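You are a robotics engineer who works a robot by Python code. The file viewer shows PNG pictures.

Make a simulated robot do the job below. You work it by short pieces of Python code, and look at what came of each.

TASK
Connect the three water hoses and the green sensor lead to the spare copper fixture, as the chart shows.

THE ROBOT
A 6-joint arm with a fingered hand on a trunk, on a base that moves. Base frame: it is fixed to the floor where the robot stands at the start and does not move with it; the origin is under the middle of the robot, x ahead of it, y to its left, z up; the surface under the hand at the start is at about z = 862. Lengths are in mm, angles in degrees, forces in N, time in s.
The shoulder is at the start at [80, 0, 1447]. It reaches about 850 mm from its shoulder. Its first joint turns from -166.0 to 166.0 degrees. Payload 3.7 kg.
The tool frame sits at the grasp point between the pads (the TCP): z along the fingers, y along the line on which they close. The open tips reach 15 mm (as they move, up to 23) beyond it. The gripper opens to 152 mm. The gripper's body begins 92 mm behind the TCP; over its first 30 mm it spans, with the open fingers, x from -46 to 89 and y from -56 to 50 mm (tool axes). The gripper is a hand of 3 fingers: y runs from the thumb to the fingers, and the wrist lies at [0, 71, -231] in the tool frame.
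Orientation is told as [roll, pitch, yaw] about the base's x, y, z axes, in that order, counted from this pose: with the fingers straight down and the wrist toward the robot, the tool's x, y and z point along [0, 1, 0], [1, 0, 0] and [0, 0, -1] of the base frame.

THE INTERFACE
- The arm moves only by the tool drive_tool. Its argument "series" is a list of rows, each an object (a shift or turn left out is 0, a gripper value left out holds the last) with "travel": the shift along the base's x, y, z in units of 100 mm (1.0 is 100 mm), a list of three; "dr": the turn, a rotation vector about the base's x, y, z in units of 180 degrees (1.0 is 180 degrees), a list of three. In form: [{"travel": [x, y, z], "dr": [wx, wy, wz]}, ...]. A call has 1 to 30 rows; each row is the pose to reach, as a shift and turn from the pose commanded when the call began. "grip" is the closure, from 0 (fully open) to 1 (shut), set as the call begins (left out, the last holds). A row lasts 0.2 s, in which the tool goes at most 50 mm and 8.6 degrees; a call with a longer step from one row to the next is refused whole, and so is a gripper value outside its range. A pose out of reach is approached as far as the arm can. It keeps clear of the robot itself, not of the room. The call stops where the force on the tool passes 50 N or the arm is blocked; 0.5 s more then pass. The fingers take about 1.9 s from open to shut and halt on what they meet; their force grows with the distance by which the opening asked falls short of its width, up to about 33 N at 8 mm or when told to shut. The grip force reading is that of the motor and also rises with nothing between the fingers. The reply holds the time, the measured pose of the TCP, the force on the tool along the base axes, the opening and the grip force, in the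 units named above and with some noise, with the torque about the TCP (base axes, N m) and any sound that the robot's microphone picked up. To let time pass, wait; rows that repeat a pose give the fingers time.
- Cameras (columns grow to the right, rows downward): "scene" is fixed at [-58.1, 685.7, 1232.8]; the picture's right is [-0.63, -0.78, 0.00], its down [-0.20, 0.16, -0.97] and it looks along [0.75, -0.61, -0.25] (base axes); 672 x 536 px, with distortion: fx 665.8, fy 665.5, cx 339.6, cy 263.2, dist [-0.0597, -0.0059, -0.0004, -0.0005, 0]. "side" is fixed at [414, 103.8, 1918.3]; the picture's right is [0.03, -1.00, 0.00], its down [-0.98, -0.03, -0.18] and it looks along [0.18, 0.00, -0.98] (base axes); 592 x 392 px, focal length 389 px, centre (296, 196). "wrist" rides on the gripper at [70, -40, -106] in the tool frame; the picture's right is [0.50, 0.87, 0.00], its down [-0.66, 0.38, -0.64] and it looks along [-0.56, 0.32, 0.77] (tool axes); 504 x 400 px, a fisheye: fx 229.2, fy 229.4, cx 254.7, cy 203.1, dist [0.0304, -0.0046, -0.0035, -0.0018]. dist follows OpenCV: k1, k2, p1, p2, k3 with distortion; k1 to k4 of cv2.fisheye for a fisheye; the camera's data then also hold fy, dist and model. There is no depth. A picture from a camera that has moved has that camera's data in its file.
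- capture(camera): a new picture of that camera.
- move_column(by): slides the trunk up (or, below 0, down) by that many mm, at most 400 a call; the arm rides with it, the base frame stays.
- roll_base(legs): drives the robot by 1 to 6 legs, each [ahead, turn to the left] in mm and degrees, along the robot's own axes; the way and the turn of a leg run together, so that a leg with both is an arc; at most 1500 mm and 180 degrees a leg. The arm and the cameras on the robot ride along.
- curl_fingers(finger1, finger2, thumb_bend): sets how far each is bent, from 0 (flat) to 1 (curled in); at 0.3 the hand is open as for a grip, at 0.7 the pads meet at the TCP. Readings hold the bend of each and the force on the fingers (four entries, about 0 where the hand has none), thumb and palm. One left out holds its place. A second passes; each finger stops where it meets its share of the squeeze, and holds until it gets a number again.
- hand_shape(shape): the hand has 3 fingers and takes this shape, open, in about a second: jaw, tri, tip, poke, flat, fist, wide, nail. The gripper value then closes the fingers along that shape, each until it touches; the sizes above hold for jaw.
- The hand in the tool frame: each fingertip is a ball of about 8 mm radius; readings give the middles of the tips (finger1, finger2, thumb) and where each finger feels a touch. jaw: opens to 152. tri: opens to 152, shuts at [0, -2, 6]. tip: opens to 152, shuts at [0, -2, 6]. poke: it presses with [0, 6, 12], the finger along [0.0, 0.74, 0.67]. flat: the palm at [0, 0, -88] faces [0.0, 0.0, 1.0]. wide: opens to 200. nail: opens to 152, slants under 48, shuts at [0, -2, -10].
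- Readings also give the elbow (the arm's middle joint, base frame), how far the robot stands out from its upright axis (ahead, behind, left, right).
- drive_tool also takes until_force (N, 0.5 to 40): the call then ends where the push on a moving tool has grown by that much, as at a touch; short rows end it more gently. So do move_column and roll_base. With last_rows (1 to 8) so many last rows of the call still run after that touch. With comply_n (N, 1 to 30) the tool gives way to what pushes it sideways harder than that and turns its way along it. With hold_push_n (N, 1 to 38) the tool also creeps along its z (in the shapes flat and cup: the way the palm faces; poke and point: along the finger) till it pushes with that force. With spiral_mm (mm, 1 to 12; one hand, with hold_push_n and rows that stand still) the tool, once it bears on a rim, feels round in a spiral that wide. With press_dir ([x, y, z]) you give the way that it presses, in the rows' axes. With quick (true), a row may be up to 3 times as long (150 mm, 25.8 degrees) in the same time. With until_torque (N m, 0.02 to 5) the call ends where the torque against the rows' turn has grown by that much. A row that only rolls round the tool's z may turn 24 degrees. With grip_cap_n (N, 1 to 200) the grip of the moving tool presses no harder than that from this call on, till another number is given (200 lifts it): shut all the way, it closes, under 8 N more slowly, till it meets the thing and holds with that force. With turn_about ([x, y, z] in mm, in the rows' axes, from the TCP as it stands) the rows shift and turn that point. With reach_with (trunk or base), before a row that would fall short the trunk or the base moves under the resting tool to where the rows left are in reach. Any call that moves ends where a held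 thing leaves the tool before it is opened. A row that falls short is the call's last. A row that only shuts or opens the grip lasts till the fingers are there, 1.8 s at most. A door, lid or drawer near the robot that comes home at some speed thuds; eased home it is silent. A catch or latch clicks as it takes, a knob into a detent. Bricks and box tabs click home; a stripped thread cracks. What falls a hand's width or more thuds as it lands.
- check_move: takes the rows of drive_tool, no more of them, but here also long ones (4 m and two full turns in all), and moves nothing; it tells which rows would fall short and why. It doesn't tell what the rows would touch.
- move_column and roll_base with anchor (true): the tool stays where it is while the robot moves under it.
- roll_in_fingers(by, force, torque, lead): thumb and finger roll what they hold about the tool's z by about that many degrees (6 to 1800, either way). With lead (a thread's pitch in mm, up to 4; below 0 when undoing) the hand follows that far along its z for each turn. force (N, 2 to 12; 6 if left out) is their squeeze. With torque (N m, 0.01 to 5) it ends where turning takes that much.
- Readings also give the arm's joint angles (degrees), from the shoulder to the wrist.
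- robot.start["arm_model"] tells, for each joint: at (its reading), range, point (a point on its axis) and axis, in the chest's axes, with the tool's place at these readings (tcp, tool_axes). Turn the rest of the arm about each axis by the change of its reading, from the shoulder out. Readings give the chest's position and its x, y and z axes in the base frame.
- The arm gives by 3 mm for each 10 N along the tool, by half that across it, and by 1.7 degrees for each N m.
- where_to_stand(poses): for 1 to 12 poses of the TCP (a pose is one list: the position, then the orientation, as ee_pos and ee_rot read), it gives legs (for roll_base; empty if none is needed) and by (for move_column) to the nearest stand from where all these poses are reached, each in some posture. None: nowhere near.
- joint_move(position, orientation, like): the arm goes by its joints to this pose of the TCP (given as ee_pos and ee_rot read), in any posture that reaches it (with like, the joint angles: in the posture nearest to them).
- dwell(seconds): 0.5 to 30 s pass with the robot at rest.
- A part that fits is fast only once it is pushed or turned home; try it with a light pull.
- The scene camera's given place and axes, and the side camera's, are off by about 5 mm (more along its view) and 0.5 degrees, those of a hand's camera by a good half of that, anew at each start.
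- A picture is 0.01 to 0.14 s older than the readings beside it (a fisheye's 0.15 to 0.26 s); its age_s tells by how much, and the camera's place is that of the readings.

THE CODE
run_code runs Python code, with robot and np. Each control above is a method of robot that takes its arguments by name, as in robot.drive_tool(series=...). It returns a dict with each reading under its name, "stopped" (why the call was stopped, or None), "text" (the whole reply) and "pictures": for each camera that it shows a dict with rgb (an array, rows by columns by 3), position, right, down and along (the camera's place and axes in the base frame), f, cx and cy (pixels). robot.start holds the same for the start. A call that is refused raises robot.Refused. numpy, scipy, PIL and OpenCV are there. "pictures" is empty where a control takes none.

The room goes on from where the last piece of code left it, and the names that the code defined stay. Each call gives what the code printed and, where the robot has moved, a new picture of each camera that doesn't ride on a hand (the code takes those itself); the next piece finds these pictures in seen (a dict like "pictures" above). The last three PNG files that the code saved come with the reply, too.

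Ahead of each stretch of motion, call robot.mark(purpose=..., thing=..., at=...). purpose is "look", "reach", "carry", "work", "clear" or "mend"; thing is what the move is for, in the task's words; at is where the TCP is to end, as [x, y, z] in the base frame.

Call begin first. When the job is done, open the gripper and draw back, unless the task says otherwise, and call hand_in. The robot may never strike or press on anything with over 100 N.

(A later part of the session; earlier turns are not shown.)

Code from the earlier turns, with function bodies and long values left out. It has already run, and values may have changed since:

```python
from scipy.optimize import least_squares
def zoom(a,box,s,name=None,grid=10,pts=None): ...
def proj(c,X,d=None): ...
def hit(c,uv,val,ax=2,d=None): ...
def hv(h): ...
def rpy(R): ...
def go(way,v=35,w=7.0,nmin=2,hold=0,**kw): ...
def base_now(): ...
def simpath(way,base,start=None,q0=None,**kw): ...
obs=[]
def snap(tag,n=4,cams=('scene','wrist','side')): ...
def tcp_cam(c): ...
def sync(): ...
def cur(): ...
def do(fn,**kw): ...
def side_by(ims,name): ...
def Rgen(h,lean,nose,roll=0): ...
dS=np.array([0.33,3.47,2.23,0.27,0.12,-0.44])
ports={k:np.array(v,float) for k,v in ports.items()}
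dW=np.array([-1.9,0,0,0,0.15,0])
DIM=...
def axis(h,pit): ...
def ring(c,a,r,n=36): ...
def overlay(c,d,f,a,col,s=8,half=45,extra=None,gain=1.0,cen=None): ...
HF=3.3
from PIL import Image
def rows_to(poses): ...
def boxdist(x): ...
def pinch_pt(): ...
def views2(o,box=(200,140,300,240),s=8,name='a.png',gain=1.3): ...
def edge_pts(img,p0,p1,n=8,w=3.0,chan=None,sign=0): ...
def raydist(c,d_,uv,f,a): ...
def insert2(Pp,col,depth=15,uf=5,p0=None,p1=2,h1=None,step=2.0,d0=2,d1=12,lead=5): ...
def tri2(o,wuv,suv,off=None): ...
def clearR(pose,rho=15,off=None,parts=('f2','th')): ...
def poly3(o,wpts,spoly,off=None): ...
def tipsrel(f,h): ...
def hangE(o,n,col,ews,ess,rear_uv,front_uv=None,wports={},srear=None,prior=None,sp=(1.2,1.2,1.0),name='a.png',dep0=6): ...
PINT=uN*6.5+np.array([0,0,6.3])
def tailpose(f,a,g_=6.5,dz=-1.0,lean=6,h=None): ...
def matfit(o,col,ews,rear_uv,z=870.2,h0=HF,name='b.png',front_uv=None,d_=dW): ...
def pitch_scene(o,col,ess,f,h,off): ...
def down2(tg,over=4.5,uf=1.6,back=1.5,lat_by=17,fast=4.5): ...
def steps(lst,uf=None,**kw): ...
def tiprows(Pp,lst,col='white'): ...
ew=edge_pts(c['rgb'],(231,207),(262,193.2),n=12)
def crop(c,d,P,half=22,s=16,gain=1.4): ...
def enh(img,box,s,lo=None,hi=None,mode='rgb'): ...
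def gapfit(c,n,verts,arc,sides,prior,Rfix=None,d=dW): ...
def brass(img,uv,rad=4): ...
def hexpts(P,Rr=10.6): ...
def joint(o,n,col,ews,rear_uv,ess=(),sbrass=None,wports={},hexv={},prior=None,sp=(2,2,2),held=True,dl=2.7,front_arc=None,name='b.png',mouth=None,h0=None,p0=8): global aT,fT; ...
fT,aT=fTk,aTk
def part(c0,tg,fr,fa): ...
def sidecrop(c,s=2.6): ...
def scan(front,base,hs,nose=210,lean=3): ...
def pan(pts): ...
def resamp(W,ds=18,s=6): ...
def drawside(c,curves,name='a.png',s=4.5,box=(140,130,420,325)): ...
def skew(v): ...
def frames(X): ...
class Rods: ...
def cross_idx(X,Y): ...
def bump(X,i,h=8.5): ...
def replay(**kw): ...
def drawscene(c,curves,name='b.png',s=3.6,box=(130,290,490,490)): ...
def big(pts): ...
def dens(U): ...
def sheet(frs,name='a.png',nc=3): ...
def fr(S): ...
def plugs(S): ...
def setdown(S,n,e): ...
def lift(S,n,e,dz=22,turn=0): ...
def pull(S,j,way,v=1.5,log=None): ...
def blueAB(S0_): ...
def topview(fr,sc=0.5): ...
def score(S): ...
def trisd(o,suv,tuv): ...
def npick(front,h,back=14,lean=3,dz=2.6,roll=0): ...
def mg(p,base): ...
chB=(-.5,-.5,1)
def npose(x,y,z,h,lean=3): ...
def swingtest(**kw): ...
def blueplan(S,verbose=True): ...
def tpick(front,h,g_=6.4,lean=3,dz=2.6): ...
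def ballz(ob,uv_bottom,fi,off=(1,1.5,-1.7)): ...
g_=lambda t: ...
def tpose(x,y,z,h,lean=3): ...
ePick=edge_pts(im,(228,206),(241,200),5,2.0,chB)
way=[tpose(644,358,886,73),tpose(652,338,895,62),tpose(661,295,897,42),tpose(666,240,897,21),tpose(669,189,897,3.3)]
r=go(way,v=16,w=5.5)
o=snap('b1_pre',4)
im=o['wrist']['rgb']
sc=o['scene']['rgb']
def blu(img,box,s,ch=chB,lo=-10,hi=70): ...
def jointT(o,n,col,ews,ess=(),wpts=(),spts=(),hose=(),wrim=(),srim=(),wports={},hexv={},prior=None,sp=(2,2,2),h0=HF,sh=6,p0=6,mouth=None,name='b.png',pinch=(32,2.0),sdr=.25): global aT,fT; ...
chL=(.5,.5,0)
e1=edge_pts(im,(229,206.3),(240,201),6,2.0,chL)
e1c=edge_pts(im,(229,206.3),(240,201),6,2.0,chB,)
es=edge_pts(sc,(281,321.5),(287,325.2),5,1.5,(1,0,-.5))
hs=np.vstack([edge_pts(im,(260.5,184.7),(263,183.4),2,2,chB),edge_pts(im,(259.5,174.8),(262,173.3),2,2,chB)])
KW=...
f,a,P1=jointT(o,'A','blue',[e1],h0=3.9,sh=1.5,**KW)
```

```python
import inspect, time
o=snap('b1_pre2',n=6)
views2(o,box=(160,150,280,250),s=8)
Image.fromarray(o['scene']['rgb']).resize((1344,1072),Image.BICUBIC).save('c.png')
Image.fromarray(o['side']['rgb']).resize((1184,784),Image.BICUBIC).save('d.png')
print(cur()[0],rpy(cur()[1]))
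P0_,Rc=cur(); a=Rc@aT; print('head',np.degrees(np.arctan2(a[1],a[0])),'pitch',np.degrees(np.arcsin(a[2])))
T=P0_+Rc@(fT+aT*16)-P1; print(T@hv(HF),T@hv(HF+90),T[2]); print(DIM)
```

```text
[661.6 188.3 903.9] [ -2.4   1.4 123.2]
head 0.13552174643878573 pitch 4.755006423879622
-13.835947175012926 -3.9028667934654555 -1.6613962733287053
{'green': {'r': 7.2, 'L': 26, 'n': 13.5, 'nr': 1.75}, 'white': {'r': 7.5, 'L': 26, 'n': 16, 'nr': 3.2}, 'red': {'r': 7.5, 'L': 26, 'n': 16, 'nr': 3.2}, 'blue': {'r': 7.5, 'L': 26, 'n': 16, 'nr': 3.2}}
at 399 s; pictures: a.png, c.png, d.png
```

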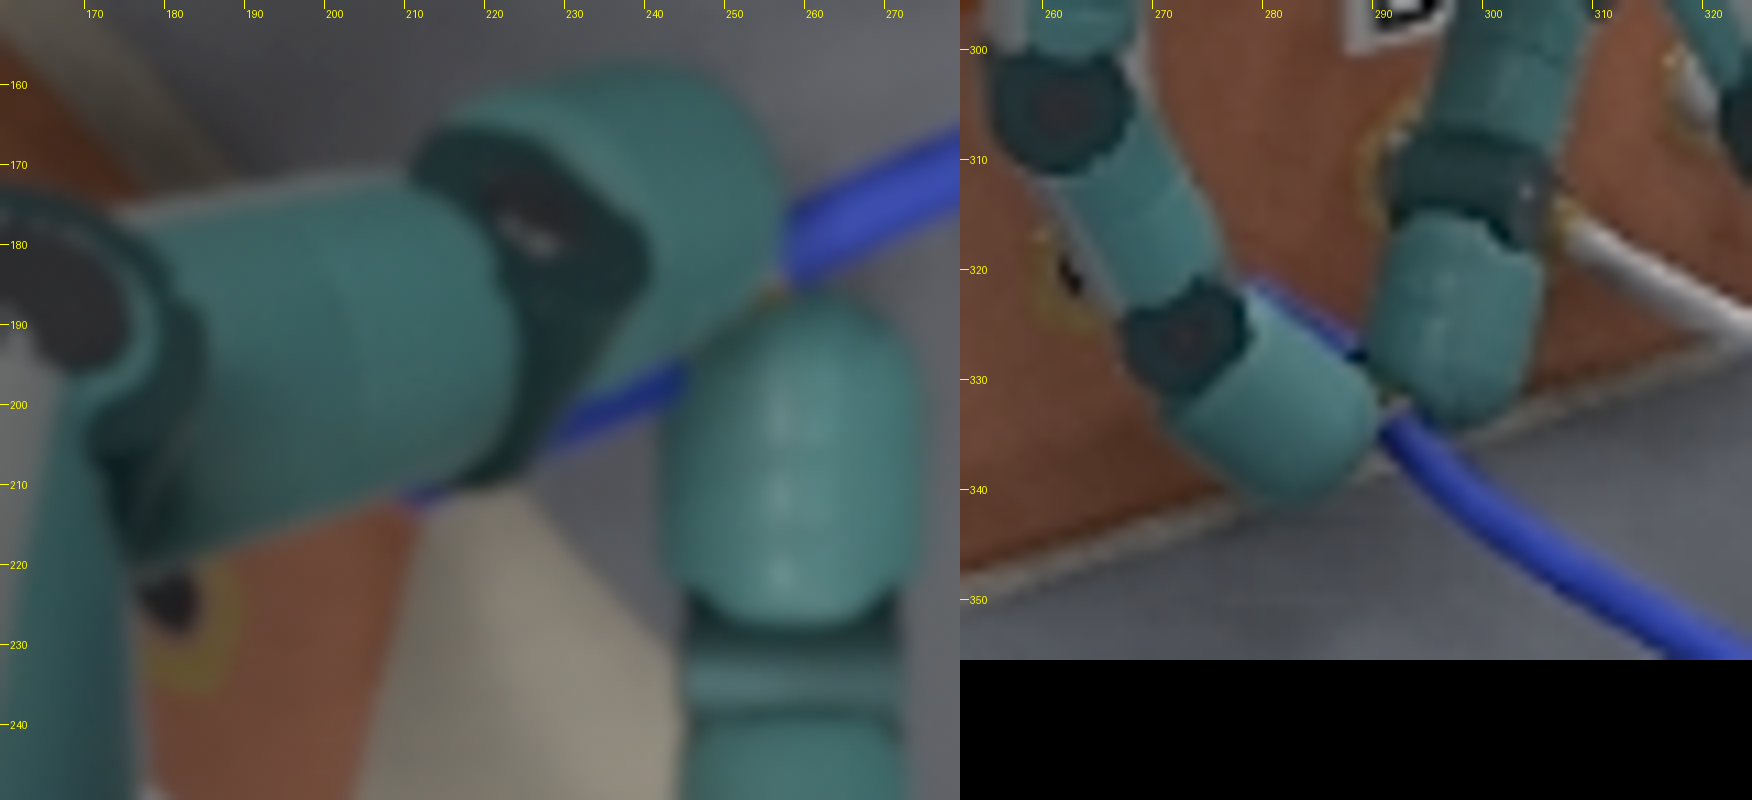

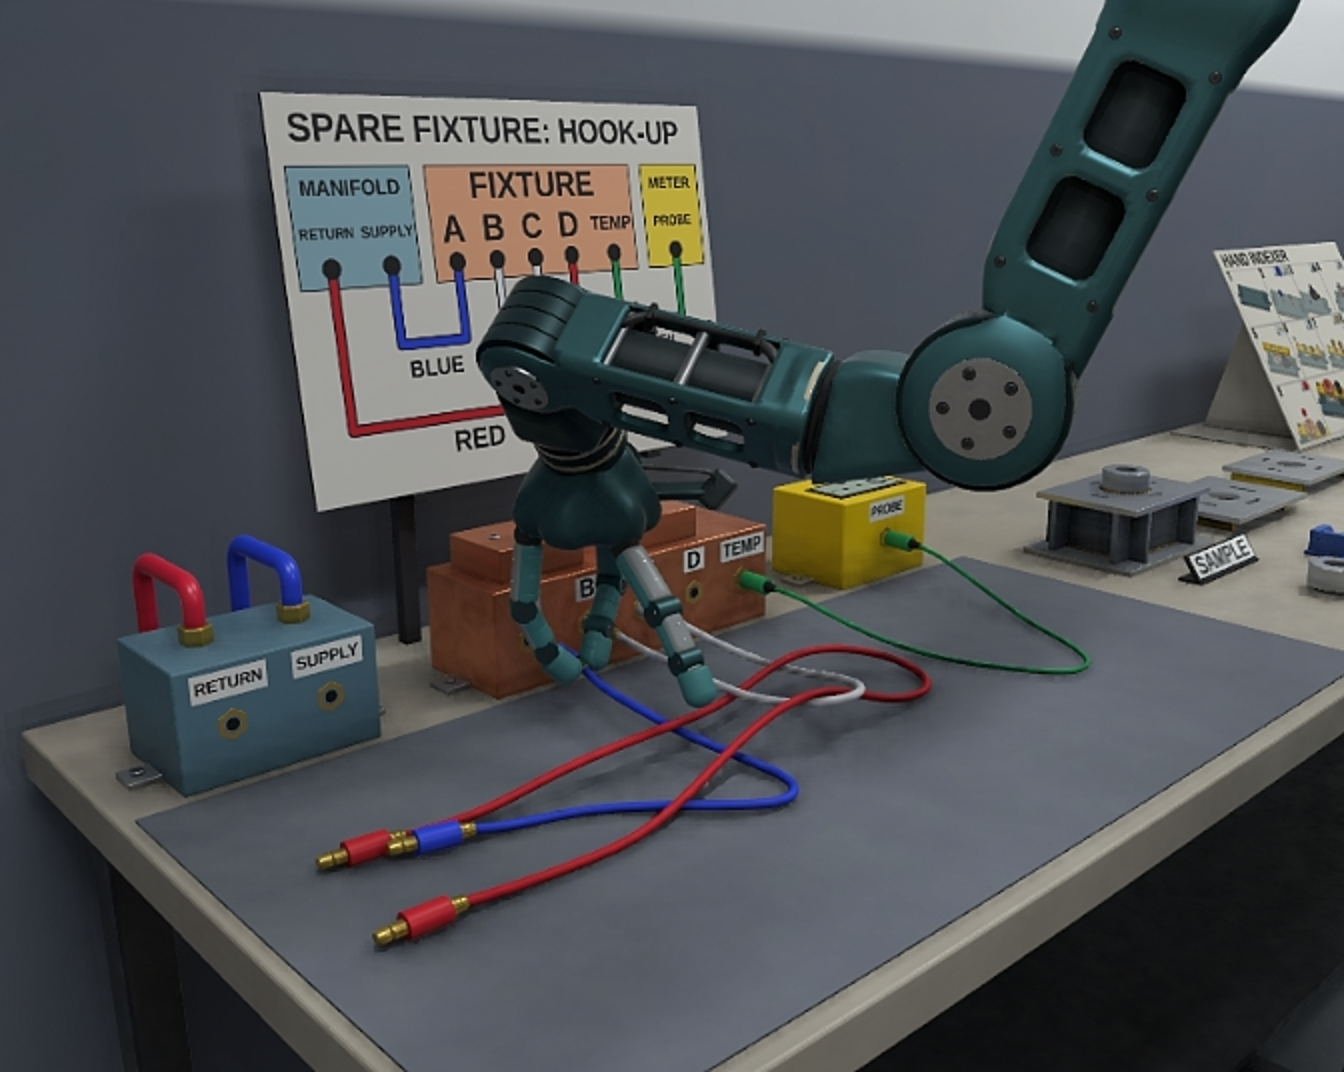

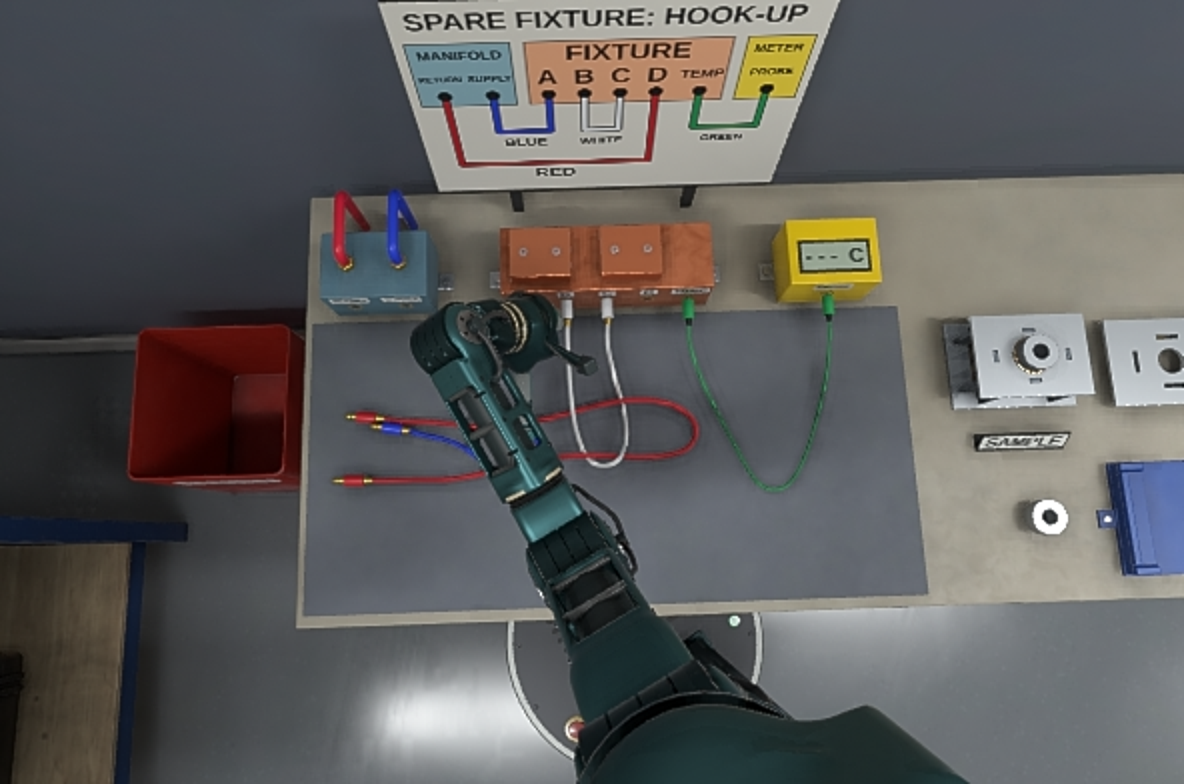

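```python
ps=tiprows(P1,[(-11.5,-2.6,-1.0,4.5,0.9),(-9,-1.4,-0.3,4.2,1.6),(-7,-0.8,0,4,2.1),(-5.8,-0.6,0.1,4,2.3),(-5.6,-0.6,0.1,4,2.3)],'blue')
robot.mark(purpose='carry',thing='blue hose plug to port A',at=ps[-1][0].round(0).tolist())
r=do('drive_tool',series=rows_to(ps),until_force=4)
o=snap('b1_near',n=6)
views2(o,box=(160,150,280,250),s=8)
P0_,Rc=cur(); a=Rc@aT; print('head',np.degrees(np.arctan2(a[1],a[0])),'pitch',np.degrees(np.arcsin(a[2])))
T=P0_+Rc@(fT+aT*16)-P1; print(T@hv(HF),T@hv(HF+90),T[2])
```

```text
stopped: None | time=400.5 ee_pos=[669.5, 191.4, 905.1] ee_rot=[-2.0, 1.2, 124.8] contact_force=[-0.4, 0.5, -0.4] moment=[0.03, -0.03, 0.0] bend=[0.01, 0.68, 0.67] finger forces=[0.0, 7.1, 0.1, 0.1, 6.3, 0.0] fingertips=[[98.9, 57.8, -12.4], [-10.1, 5.5, 7.3], [-0.2, -10.4, 4.2]] joint angles=[3.5, 17.0, 0.0, 84.5, -41.1, -94.6, -99.2] robot x, y, heading=[216.8, 0.7, 34.7] chest position=[213.4, -0.7, 1434.4]
  >> touch: [-, [-8.5, -0.2, 7.9], [-4.2, -7.0, 6.8]]
  >> joints allow a turn about the tool's z of: [40.0, -70.0]
  tcp [669.1 189.9 906.1] [ -2.1   1.  125.2]
head 2.108105127329603 pitch 4.252110045540885
-6.242770377141839 -0.9574311552276743 0.1462898551590115
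at 400 s; pictures: scene, side, a.png
```

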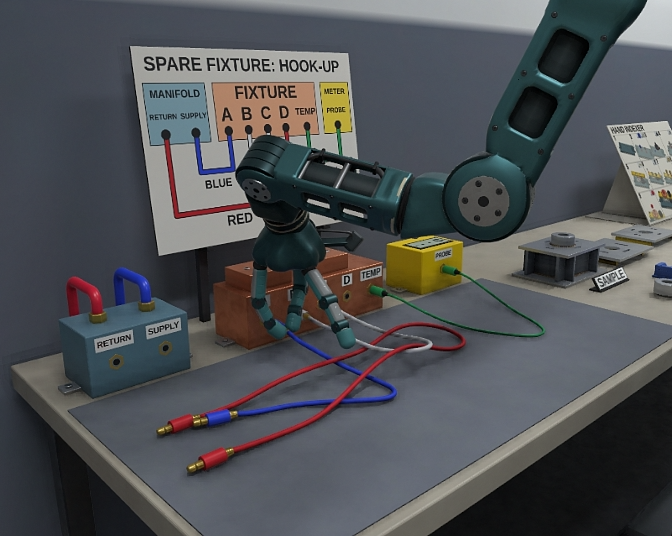

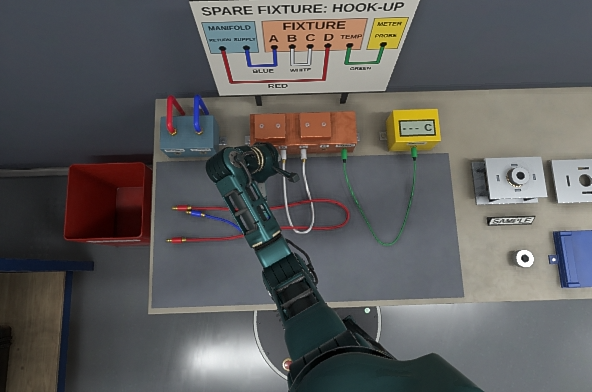

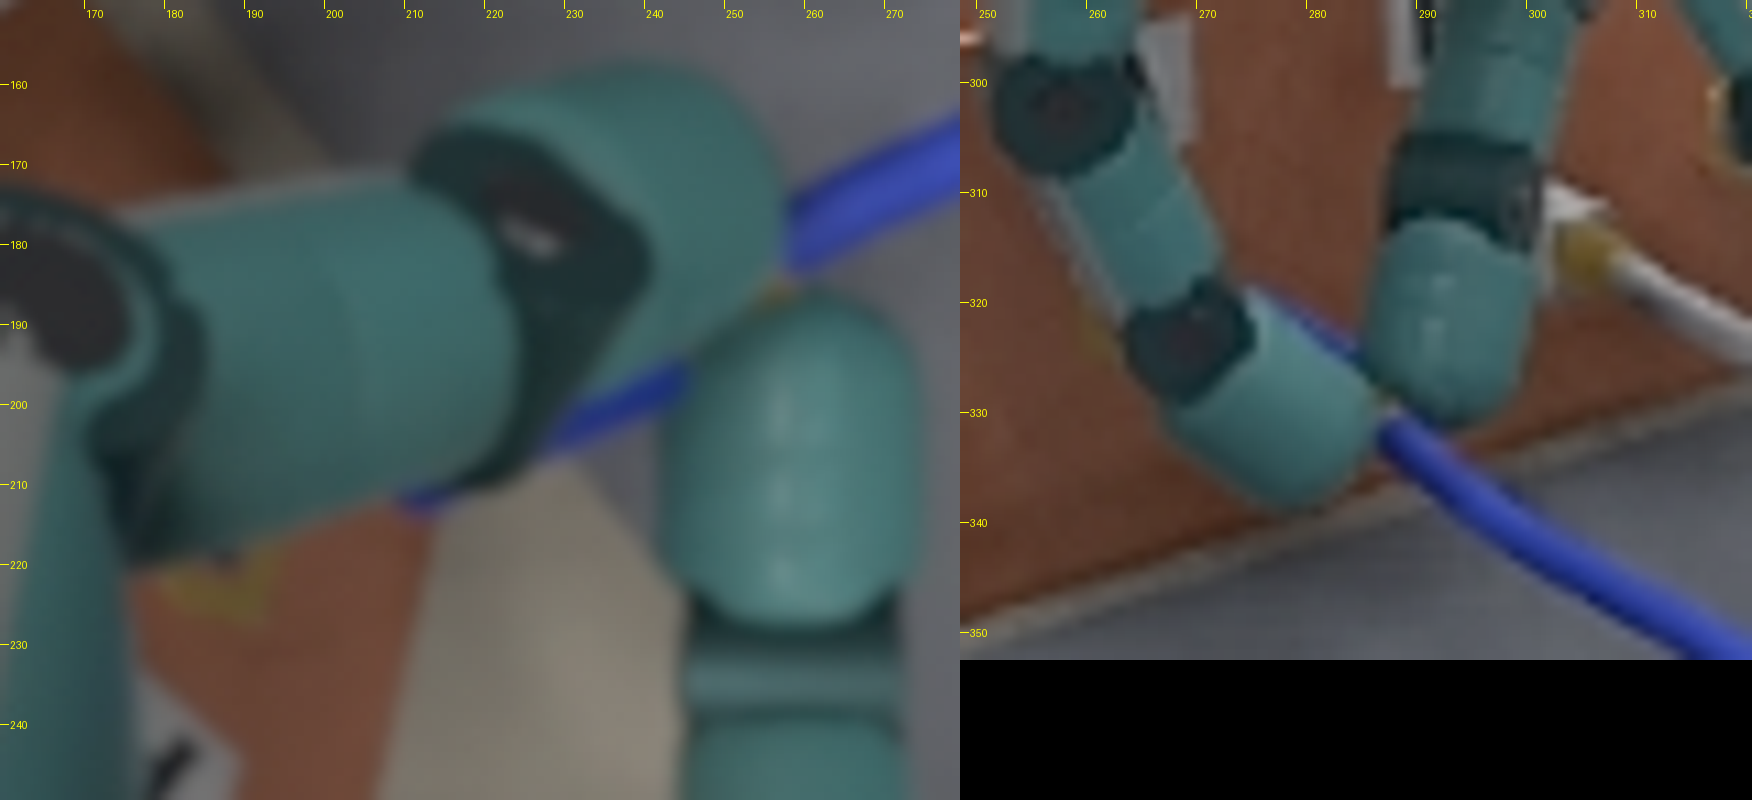

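```python
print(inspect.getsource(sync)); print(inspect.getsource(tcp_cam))
print(tcp_cam(o['wrist'])[0], cur()[0])
w=o['wrist']['rgb']; s_=o['scene']['rgb']
side_by([zoom(enh(w) if 'enh' in globals() else w,(170,195,250,240),12,grid=5),zoom(enh(s_),(252,308,297,342),16,grid=5)],'a.png')
ew=edge_pts(w,(229,206.3),(240,201),6,2.5,chL); print(ew.round(1))
es=edge_pts(s_,(277,318.8),(283,322.8),5,2,chB); print(es.round(1))
```

```text
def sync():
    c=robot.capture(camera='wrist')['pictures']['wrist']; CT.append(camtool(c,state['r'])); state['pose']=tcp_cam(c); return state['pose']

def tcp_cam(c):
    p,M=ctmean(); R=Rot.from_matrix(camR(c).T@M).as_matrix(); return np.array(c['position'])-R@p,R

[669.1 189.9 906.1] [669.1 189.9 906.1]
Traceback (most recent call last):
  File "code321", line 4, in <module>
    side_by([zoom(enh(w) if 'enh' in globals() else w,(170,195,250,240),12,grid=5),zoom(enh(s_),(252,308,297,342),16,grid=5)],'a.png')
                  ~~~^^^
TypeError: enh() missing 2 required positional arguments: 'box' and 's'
at 400 s; pictures: none, as the robot has not moved
```

```python
g=lambda im,gn=1.5:(255*(im/255.)**(1/gn)).astype(np.uint8)
side_by([zoom(g(w),(170,195,250,240),12,grid=5),zoom(g(s_),(252,308,297,342),16,grid=5)],'a.png')
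ew=edge_pts(w,(229,206.3),(240,201),6,2.5,chL); print(ew.round(1))
es=edge_pts(s_,(277,318.8),(283,322.8),5,2,chB); print(es.round(1))
oo=[x for x in obs if x['tag']=='b1_pre2'][-1]
print(edge_pts(oo['wrist']['rgb'],(229,206.3),(240,201),6,2.5,chL).round(1))
```

```text
[[229.1 206.5]
 [231.3 205.5]
 [233.4 204.3]
 [235.7 203.3]
 [238.  202.5]
 [240.2 201.3]]
[[277.  318.8]
 [278.6 319.7]
 [280.1 320.6]
 [281.6 321.6]
 [283.1 322.6]]
[[228.8 205.9]
 [231.1 205.1]
 [233.3 204. ]
 [235.6 203. ]
 [237.8 202.1]
 [240.  201. ]]
at 400 s; pictures: a.png
```

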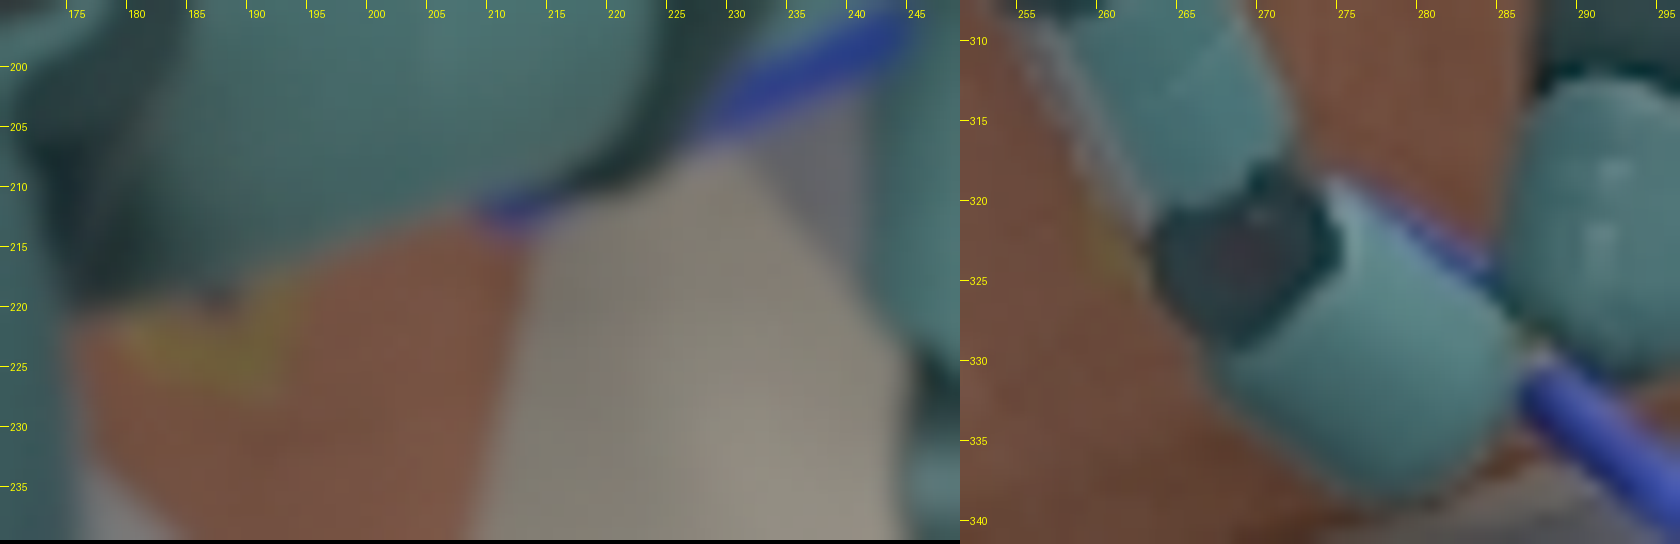

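```python
fT_pre,aT_pre,P1_pre=fT.copy(),aT.copy(),P1.copy()
KW2=dict(ess=[es],spts=[(35.4,(288.0,331.8),0.6)],hose=KW['hose'],wrim=[(0,7.5,(213,213.4),0.5),(0,7.5,(210,212.3),0.8)],wpts=[(35.4,(256.8,181),1.0)],srim=[(0,7.5,(275.3,318.3),0.5)],hexv={'A':[(192.4,228.2),(179.5,224.8)]},prior=P1-ports['A'],sp=(1,1,1))
f,a,P=jointT(o,'A','blue',[ew],h0=3.5,sh=3,**KW2)
print(proj(o['wrist'],hexpts(P),dW).round(1))
```

```text
offset [-0.7 -2.   1.2] head 1.1(0.8) pitch 5.9(1.1) bias [-0.  -0.1  0. ] dr -0.1 rms 0.61
 tip rel port (depth,left,up) [-6.5 -1.5  1.7] sd [0.6 0.6 0.7] | pinch behind front 30.3 off axis [1.3 1.1]
 rel lean -3.6 nose 214.1
[[191.  227.9]
 [180.9 225.3]
 [174.3 211. ]
 [178.6 200.7]
 [188.4 204.4]
 [194.3 217.4]]
at 400 s; pictures: b.png
```

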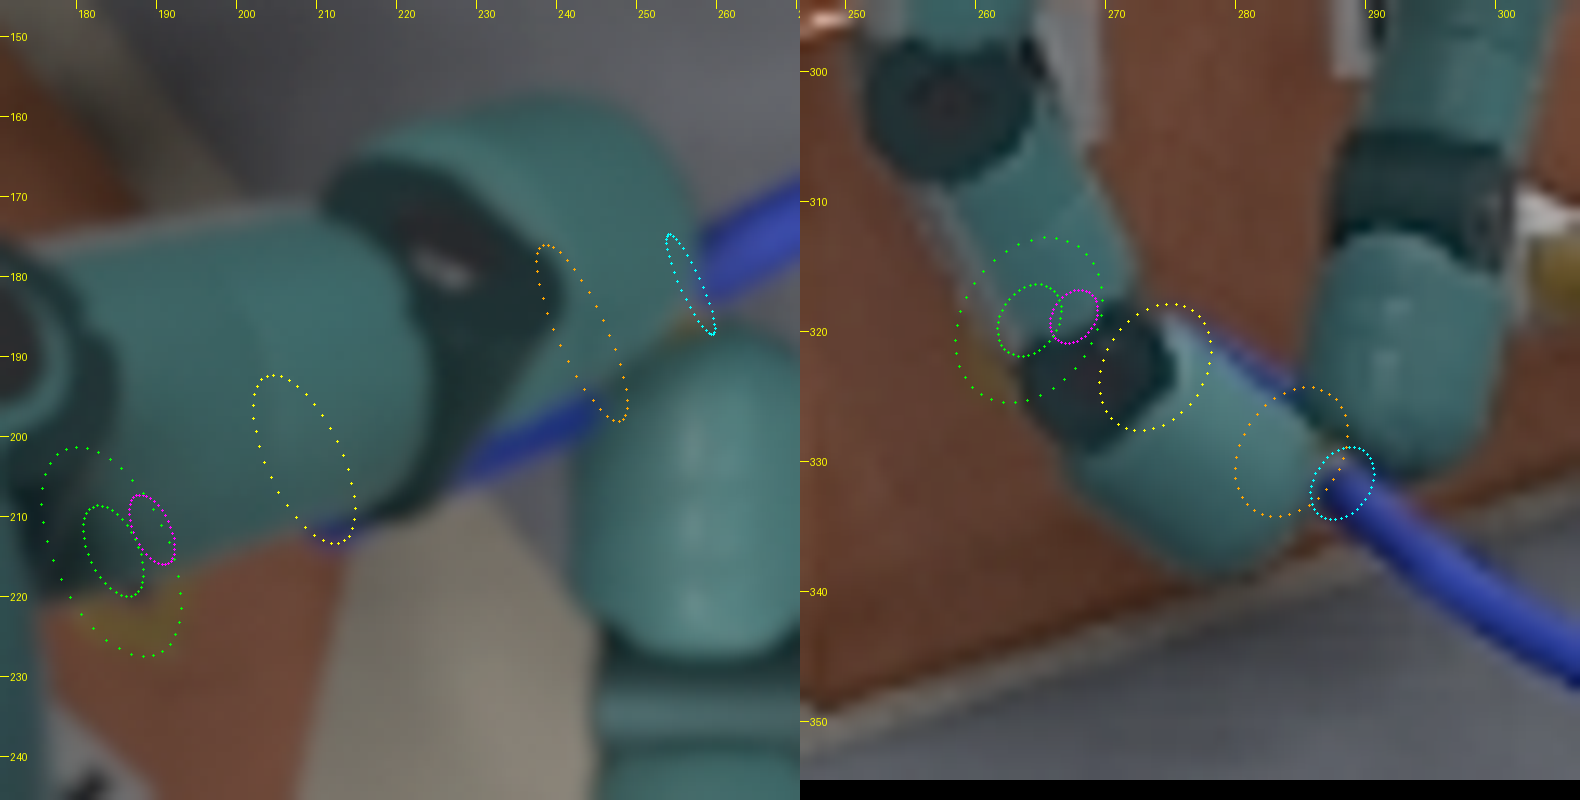

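```python
fT=(fT+fT_pre)/2; aT=(aT+aT_pre)/2; aT/=np.linalg.norm(aT); P1=(P+P1_pre)/2
P0_,Rc=cur(); a=Rc@aT; T=P0_+Rc@(fT+aT*16)-P1; print(T@hv(HF),T@hv(HF+90),T[2],np.degrees(np.arctan2(a[1],a[0])),np.degrees(np.arcsin(a[2])))
ps=tiprows(P1,[(-4.6,-0.5,0.4,4.2,2.2),(-2.8,-0.1,0.1,3.2,2.7),(-1.2,0,0,2.2,3.1),(0.3,0,-0.1,1.4,3.3),(1.8,0,-0.2,0.8,3.3),(3.2,0,-0.2,0.5,3.3),(4.4,0,-0.2,0.3,3.3),(5.2,0,-0.2,0.3,3.3)],'blue')
robot.mark(purpose='work',thing='blue hose plug into port A',at=ps[-1][0].round(0).tolist())
r=do('drive_tool',series=rows_to(ps),until_force=3)
o=snap('b1_in',n=6)
views2(o,box=(160,150,280,250),s=8)
P0_,Rc=cur(); a=Rc@aT; print('head',np.degrees(np.arctan2(a[1],a[0])),'pitch',np.degrees(np.arcsin(a[2])))
T=P0_+Rc@(fT+aT*16)-P1; print(T@hv(HF),T@hv(HF+90),T[2])
```

```text
-6.349269670063904 -1.2455795103906753 0.9471594619216148 1.5986191172704942 5.082927609104023
stopped: None | time=402.6 ee_pos=[679.8, 190.6, 908.7] ee_rot=[2.1, -1.4, 126.6] contact_force=[-3.3, 0.5, -1.5] moment=[0.01, 0.02, 0.01] bend=[0.01, 0.68, 0.67] finger forces=[0.0, 7.1, 0.1, 0.0, 7.0, 0.1] fingertips=[[98.9, 57.8, -12.4], [-10.1, 5.5, 7.3], [-0.2, -10.4, 4.2]] joint angles=[5.4, 21.5, 0.0, 79.0, -38.7, -95.1, -103.8] robot x, y, heading=[216.8, 0.7, 34.7] chest position=[213.0, -1.3, 1432.4]
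  >> touch: [-, [-8.6, 0.6, 8.6], [-3.0, -7.2, 7.9]]
  >> joints allow a turn about the tool's z of: [40.0, -60.0]
  tcp [679.  189.9 909.5] [  2.1  -1.5 127. ]
head 3.4227746812132334 pitch 0.20609494379487137
2.985176905308683 -0.11476434968095382 -0.204771011323146
at 403 s; pictures: scene, side, a.png
```

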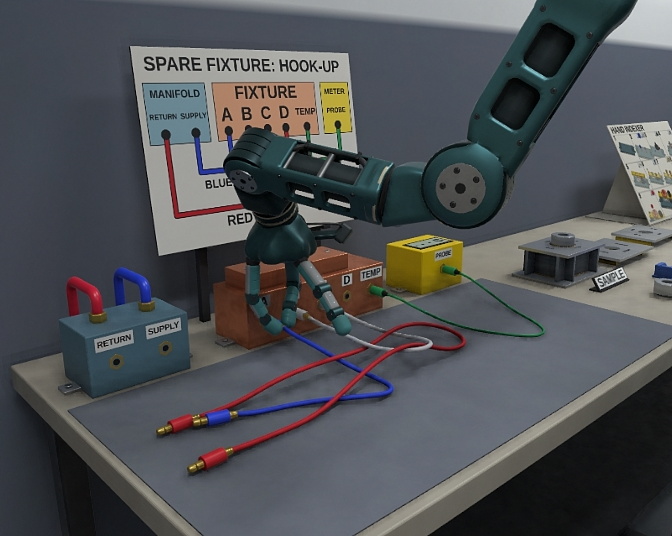

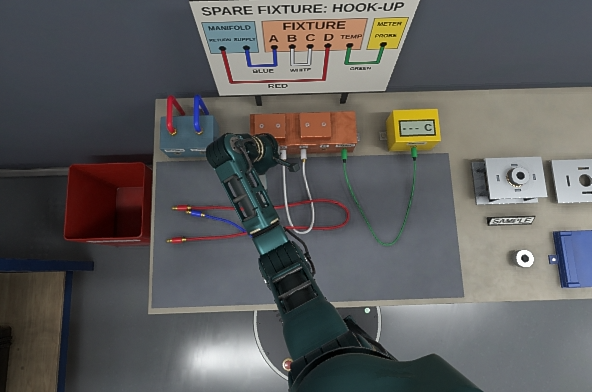

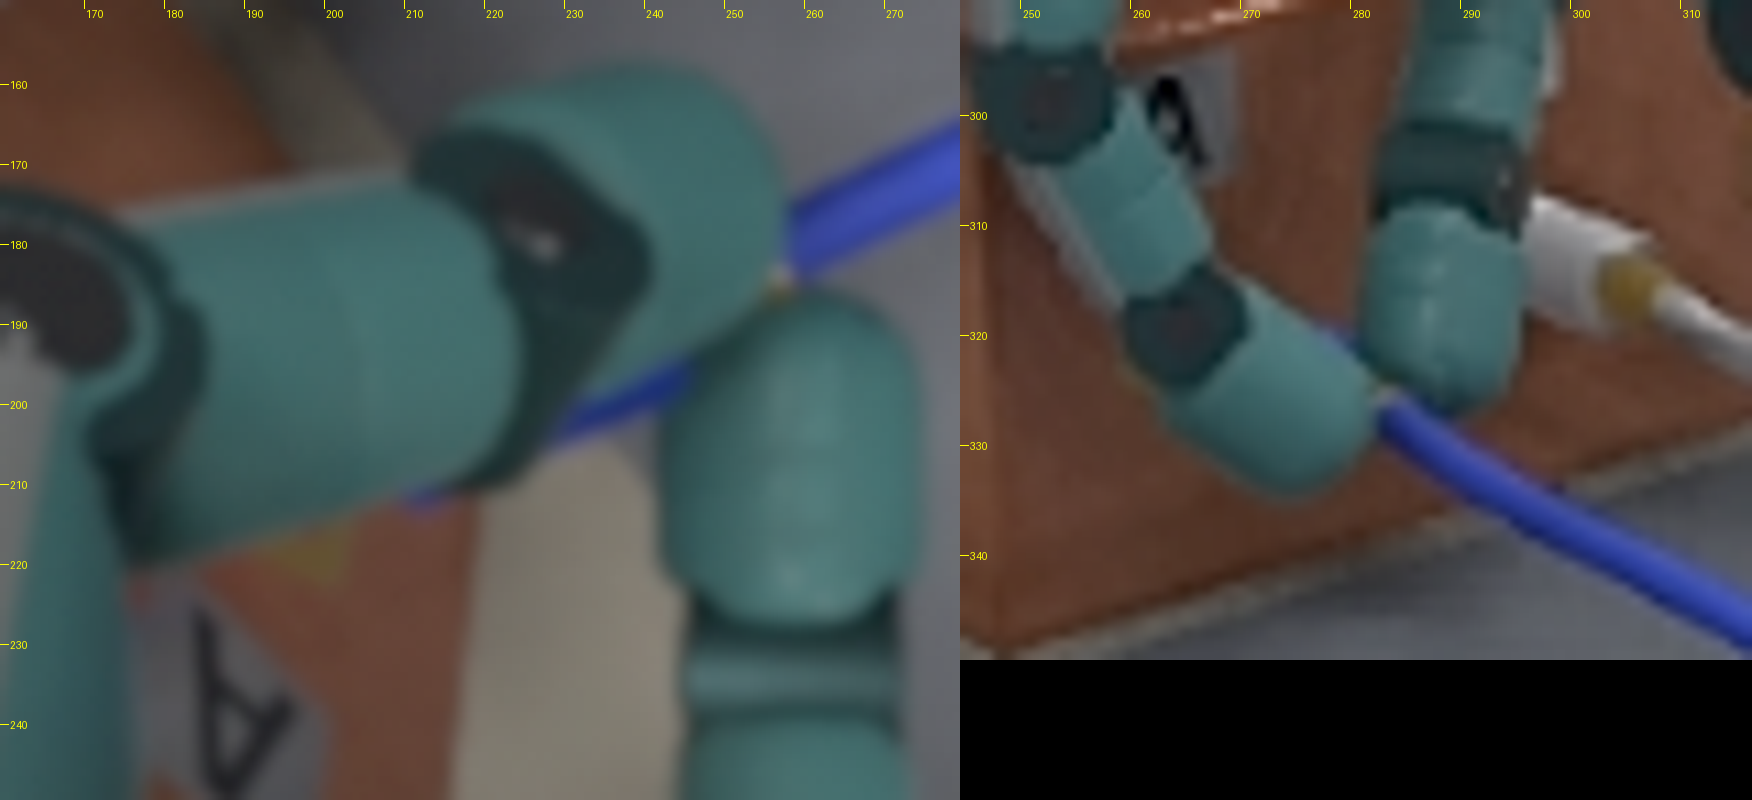

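```python
w=o['wrist']['rgb']; s_=o['scene']['rgb']
side_by([zoom(g(w),(180,190,260,235),12,grid=5),zoom(g(s_),(250,303,295,337),16,grid=5)],'a.png')
ew=edge_pts(w,(229,205.6),(240,200.6),6,2.5,chL); print(ew.round(1))
es=edge_pts(s_,(276,318.5),(279.5,320),3,1.5,chB); print(es.round(1))
fT_in,aT_in=fT.copy(),aT.copy()
KW3=dict(spts=[(35.4,(283.7,327.0),0.6)],hose=KW['hose'],wrim=[(0,7.5,(213,213.4),0.5),(0,7.5,(210,212.3),0.8)],wpts=[(35.4,(256.8,181),1.0)],hexv={'A':[(202.3,223.0),(203.8,212.8)]},prior=P1-ports['A'],sp=(1,1,1))
f,a,P=jointT(o,'A','blue',[ew],h0=3.4,sh=2,p0=0.2,**KW3)
print(proj(o['wrist'],hexpts(P1),dW).round(1))
print(proj(o['wrist'],ring(cur()[0]+cur()[1]@fT_in,cur()[1]@aT_in,7.5),dW).max(0))
```

```text
[[229.1 205.8]
 [231.3 204.8]
 [233.5 203.8]
 [235.8 203. ]
 [237.9 201.9]
 [240.1 200.7]]
[[276.1 318.2]
 [277.9 318.8]
 [279.7 319.5]]
offset [-2.  -1.8  0.7] head 3.2(1.5) pitch 0.2(2.2) bias [0.1 0.  0.1] dr -0.2 rms 0.52
 tip rel port (depth,left,up) [ 4.4 -0.4  0.3] sd [0.7 1.4 2. ] | pinch behind front 30.6 off axis [1.2 1.3]
 rel lean -2.8 nose 213.8
[[200.1 224.2]
 [190.8 220.8]
 [183.8 206. ]
 [186.9 196.1]
 [195.9 200.6]
 [202.2 213.9]]
[215.2 213.3]
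at 403 s; pictures: a.png, b.png
```

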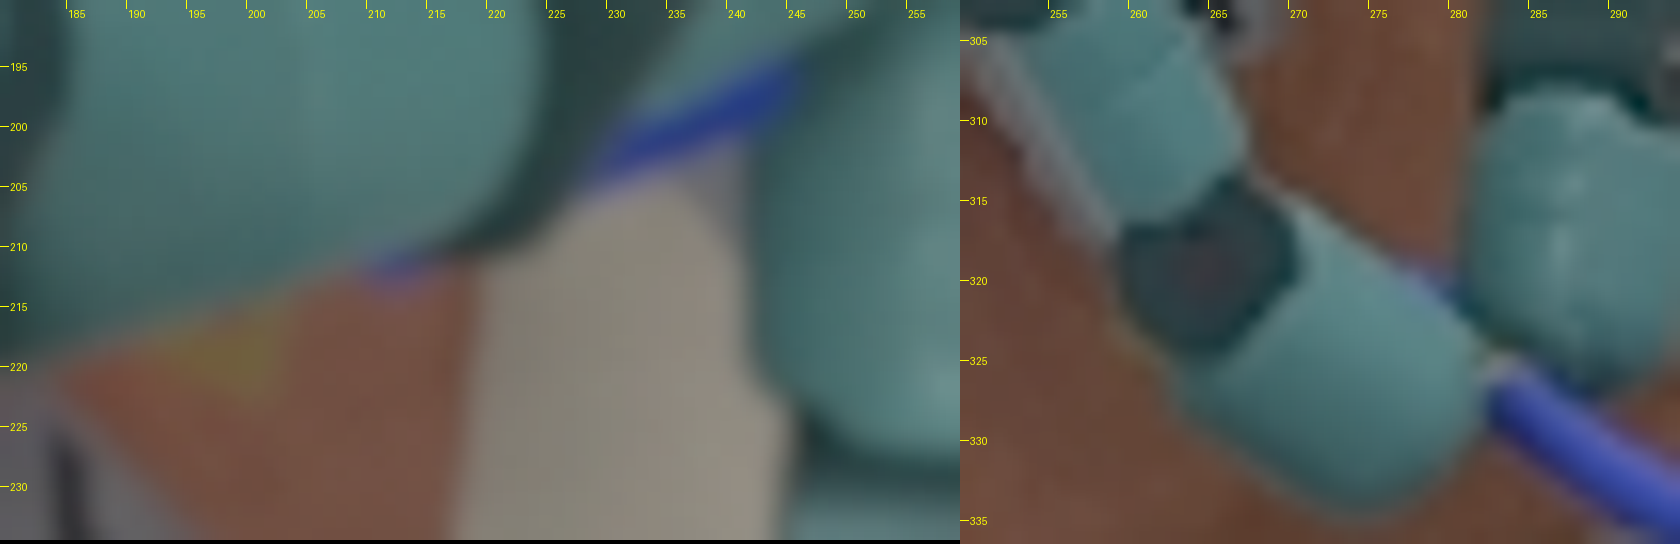

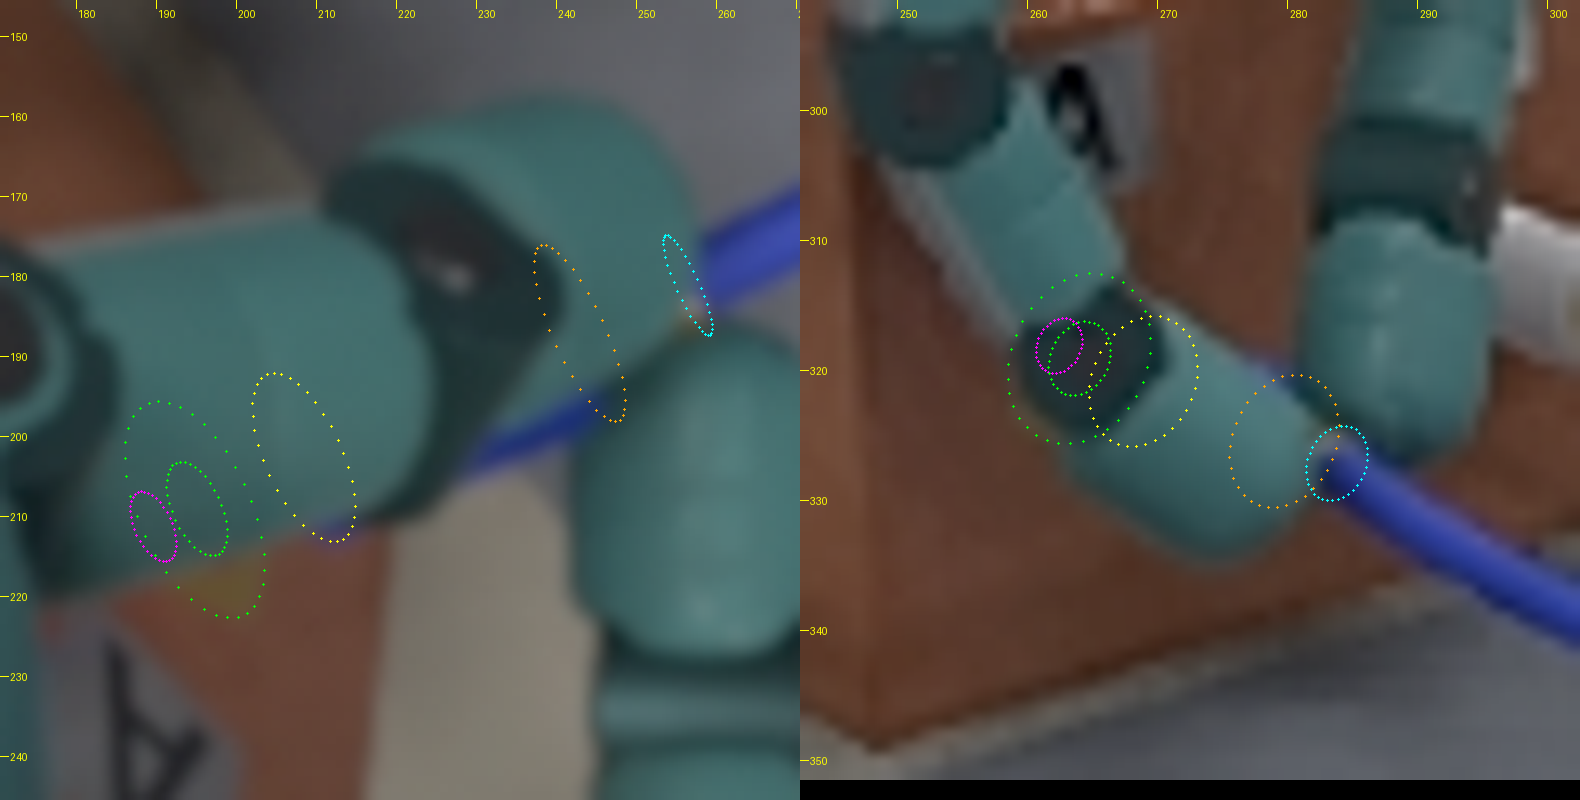

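```python
fT,aT=fT_in,aT_in
robot.mark(purpose='work',thing='push blue hose plug home in port A',at=(cur()[0]+hv(HF)*12).round(0).tolist())
r=steps([(2,0,0.3),(4,0,0.6),(6,0,1.0),(8,0.1,1.4),(10,0.2,1.8),(11.5,0.3,2.1)])
print(r['text'][-300:])
o=snap('b1_push1',n=6)
views2(o,box=(160,150,280,250),s=8)
P0_,Rc=cur(); a=Rc@aT; print('head',np.degrees(np.arctan2(a[1],a[0])),'pitch',np.degrees(np.arcsin(a[2])))
T=P0_+Rc@(fT+aT*16)-P1; print('tip',T@hv(HF),T@hv(HF+90),T[2]); T=P0_+Rc@(fT-aT*31)-P1; print('tail',T@hv(HF),T@hv(HF+90),T[2])
```

```text
stopped: None | time=404.2 ee_pos=[687.3, 191.2, 910.8] ee_rot=[2.6, -1.6, 126.6] contact_force=[-10.0, 0.0, -0.7] moment=[0.0, 0.04, -0.04] bend=[0.01, 0.68, 0.67] finger forces=[0.1, 9.5, 0.0, 0.0, 8.6, 0.0] fingertips=[[98.9, 57.8, -12.4], [-10.1, 5.5, 7.3], [-0.2, -10.4, 4.2]] joint angles=[6.0, 23.4, 0.0, 76.2, -38.4, -94.5, -104.1] robot x, y, heading=[216.8, 0.7, 34.7] chest position=[211.9, -1.3, 1434.0]
  >> touch: [-, [-8.8, 0.8, 7.9], [-4.1, -7.4, 7.2]]
  >> joints allow a turn about the tool's z of: [40.0, -60.0]
  tcp [687.3 189.4 911.3] [  2.6  -1.8 126.9]
allow a turn about the tool's z of: [40.0, -60.0]
trunk travel left (down, up): [-794.0, 46.0]
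robot x, y, heading: [216.8, 0.7, 34.7]
stands out: [558.0, 268.0, 304.0, 304.0]
chest position: [211.9, -1.3, 1434.0]
chest axes: [[0.8252, 0.5649, 0.0015], [-0.5649, 0.8252, -0.001], [-0.0018, 0.0, 1.0]]
head 3.371207440079231 pitch -0.32814868534103386
tip 11.112265967015768 -1.1824083675445345 1.1197471111246386
tail -35.88692689901947 -1.2408191957290955 1.3889275643026622
at 404 s; pictures: scene, side, a.png
```

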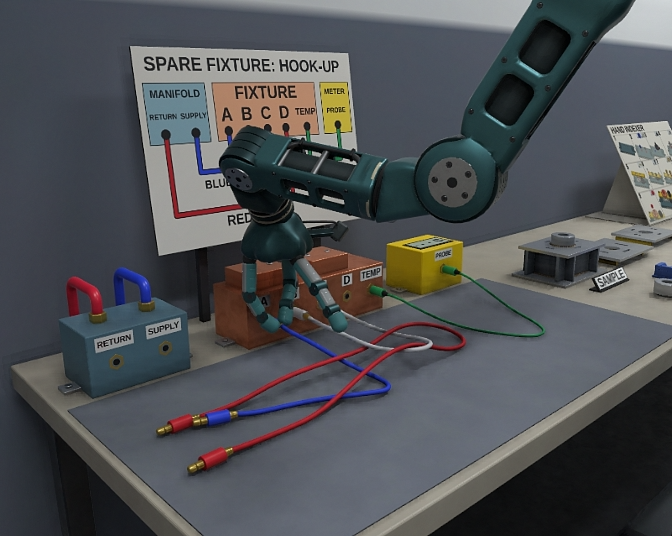

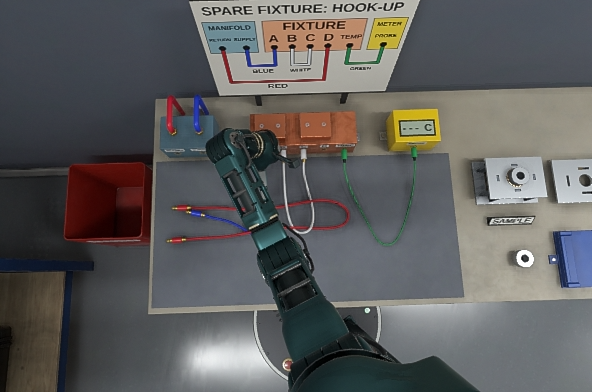

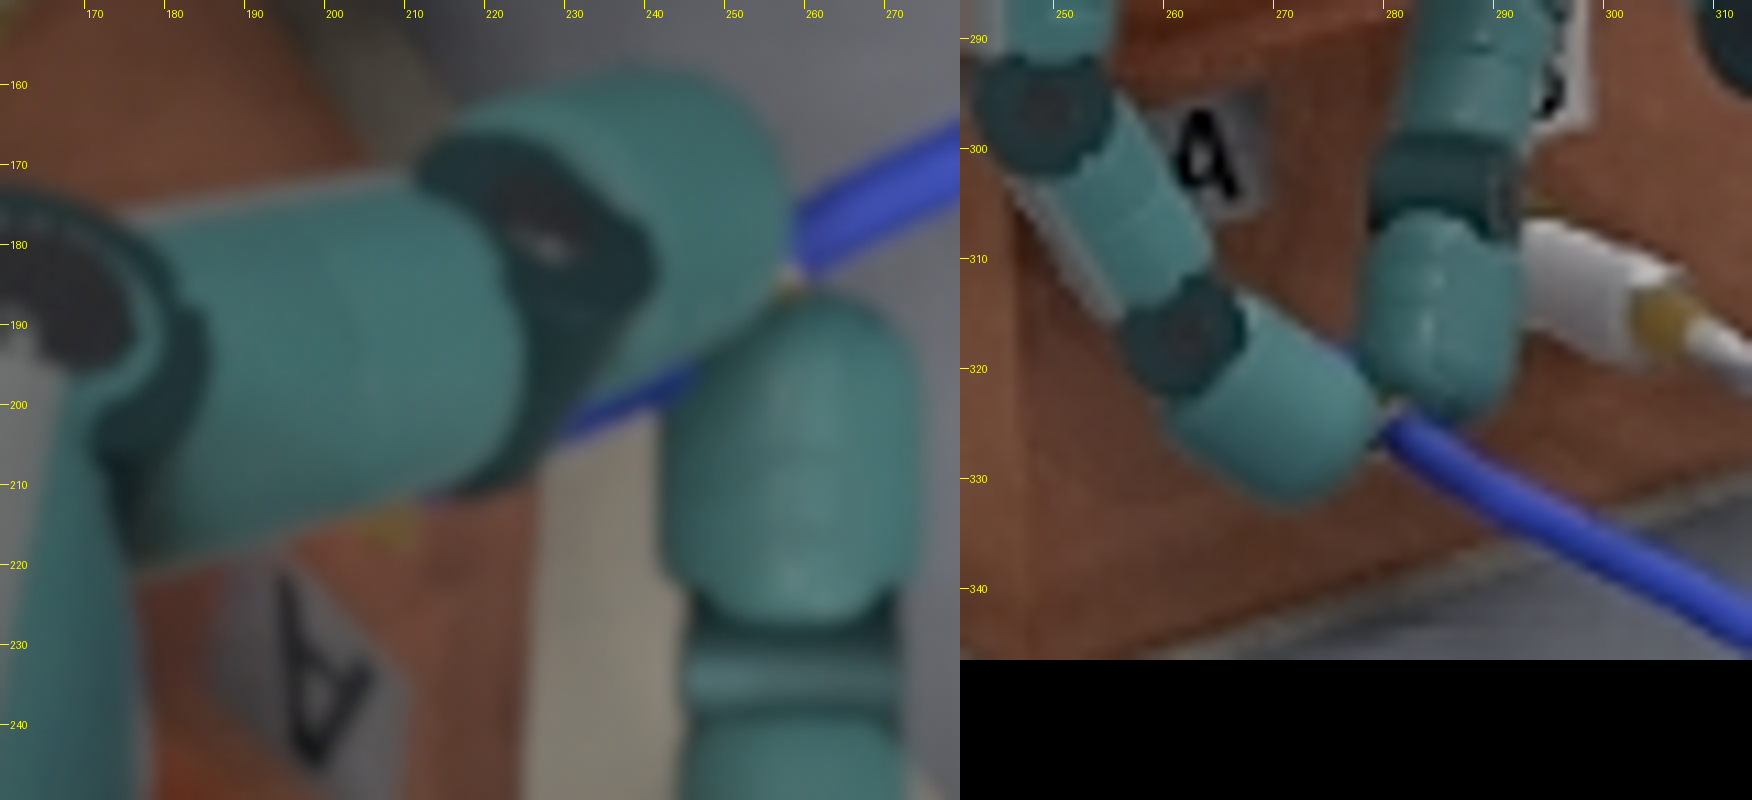

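```python
r=steps([(2,0.5,0),(4,1.0,0.1),(6,1.4,0.2),(7.5,1.7,0.3),(9,2.0,0.4)])
print([l for l in r['text'].split('\n') if 'heard' in l or 'sound' in l])
o=snap('b1_push2',n=6)
views2(o,box=(160,150,280,250),s=8)
P0_,Rc=cur(); a=Rc@aT; print('head',np.degrees(np.arctan2(a[1],a[0])),'pitch',np.degrees(np.arcsin(a[2])))
T=P0_+Rc@(fT+aT*16)-P1; print('tip',T@hv(HF),T@hv(HF+90),T[2]); T=P0_+Rc@(fT-aT*31)-P1; print('tail',T@hv(HF),T@hv(HF+90),T[2])
```

```text
stopped: None | time=405.6 ee_pos=[692.5, 192.9, 912.2] ee_rot=[3.0, -1.6, 126.4] contact_force=[-17.6, -2.8, 3.7] moment=[-0.03, 0.12, -0.1] bend=[0.01, 0.69, 0.7] finger forces=[0.0, 5.7, 0.0, 0.0, 16.6, 0.1] fingertips=[[98.9, 57.8, -12.4], [-8.1, 5.0, 6.8], [0.4, -10.2, 8.5]] joint angles=[6.2, 25.1, 0.0, 73.6, -38.4, -94.2, -103.8] robot x, y, heading=[216.8, 0.6, 34.7] chest position=[208.7, -2.0, 1432.8]
  >> touch: [-, [-9.8, -1.2, 10.8], [-5.0, -10.3, 9.1]]
  >> joints allow a turn about the tool's z of: [50.0, -60.0]
  >> heard: snap
  tcp [693.2 191.3 912.9] [  2.9  -1.9 126.7]
['heard: snap']
head 3.1914551965487266 pitch -0.645385645193918
tip 17.085498871579933 0.2531753334047661 2.4744959548795578
tail -29.91143514279346 0.342209449208353 3.0038976689538686
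at 406 s; pictures: scene, side, a.png
```

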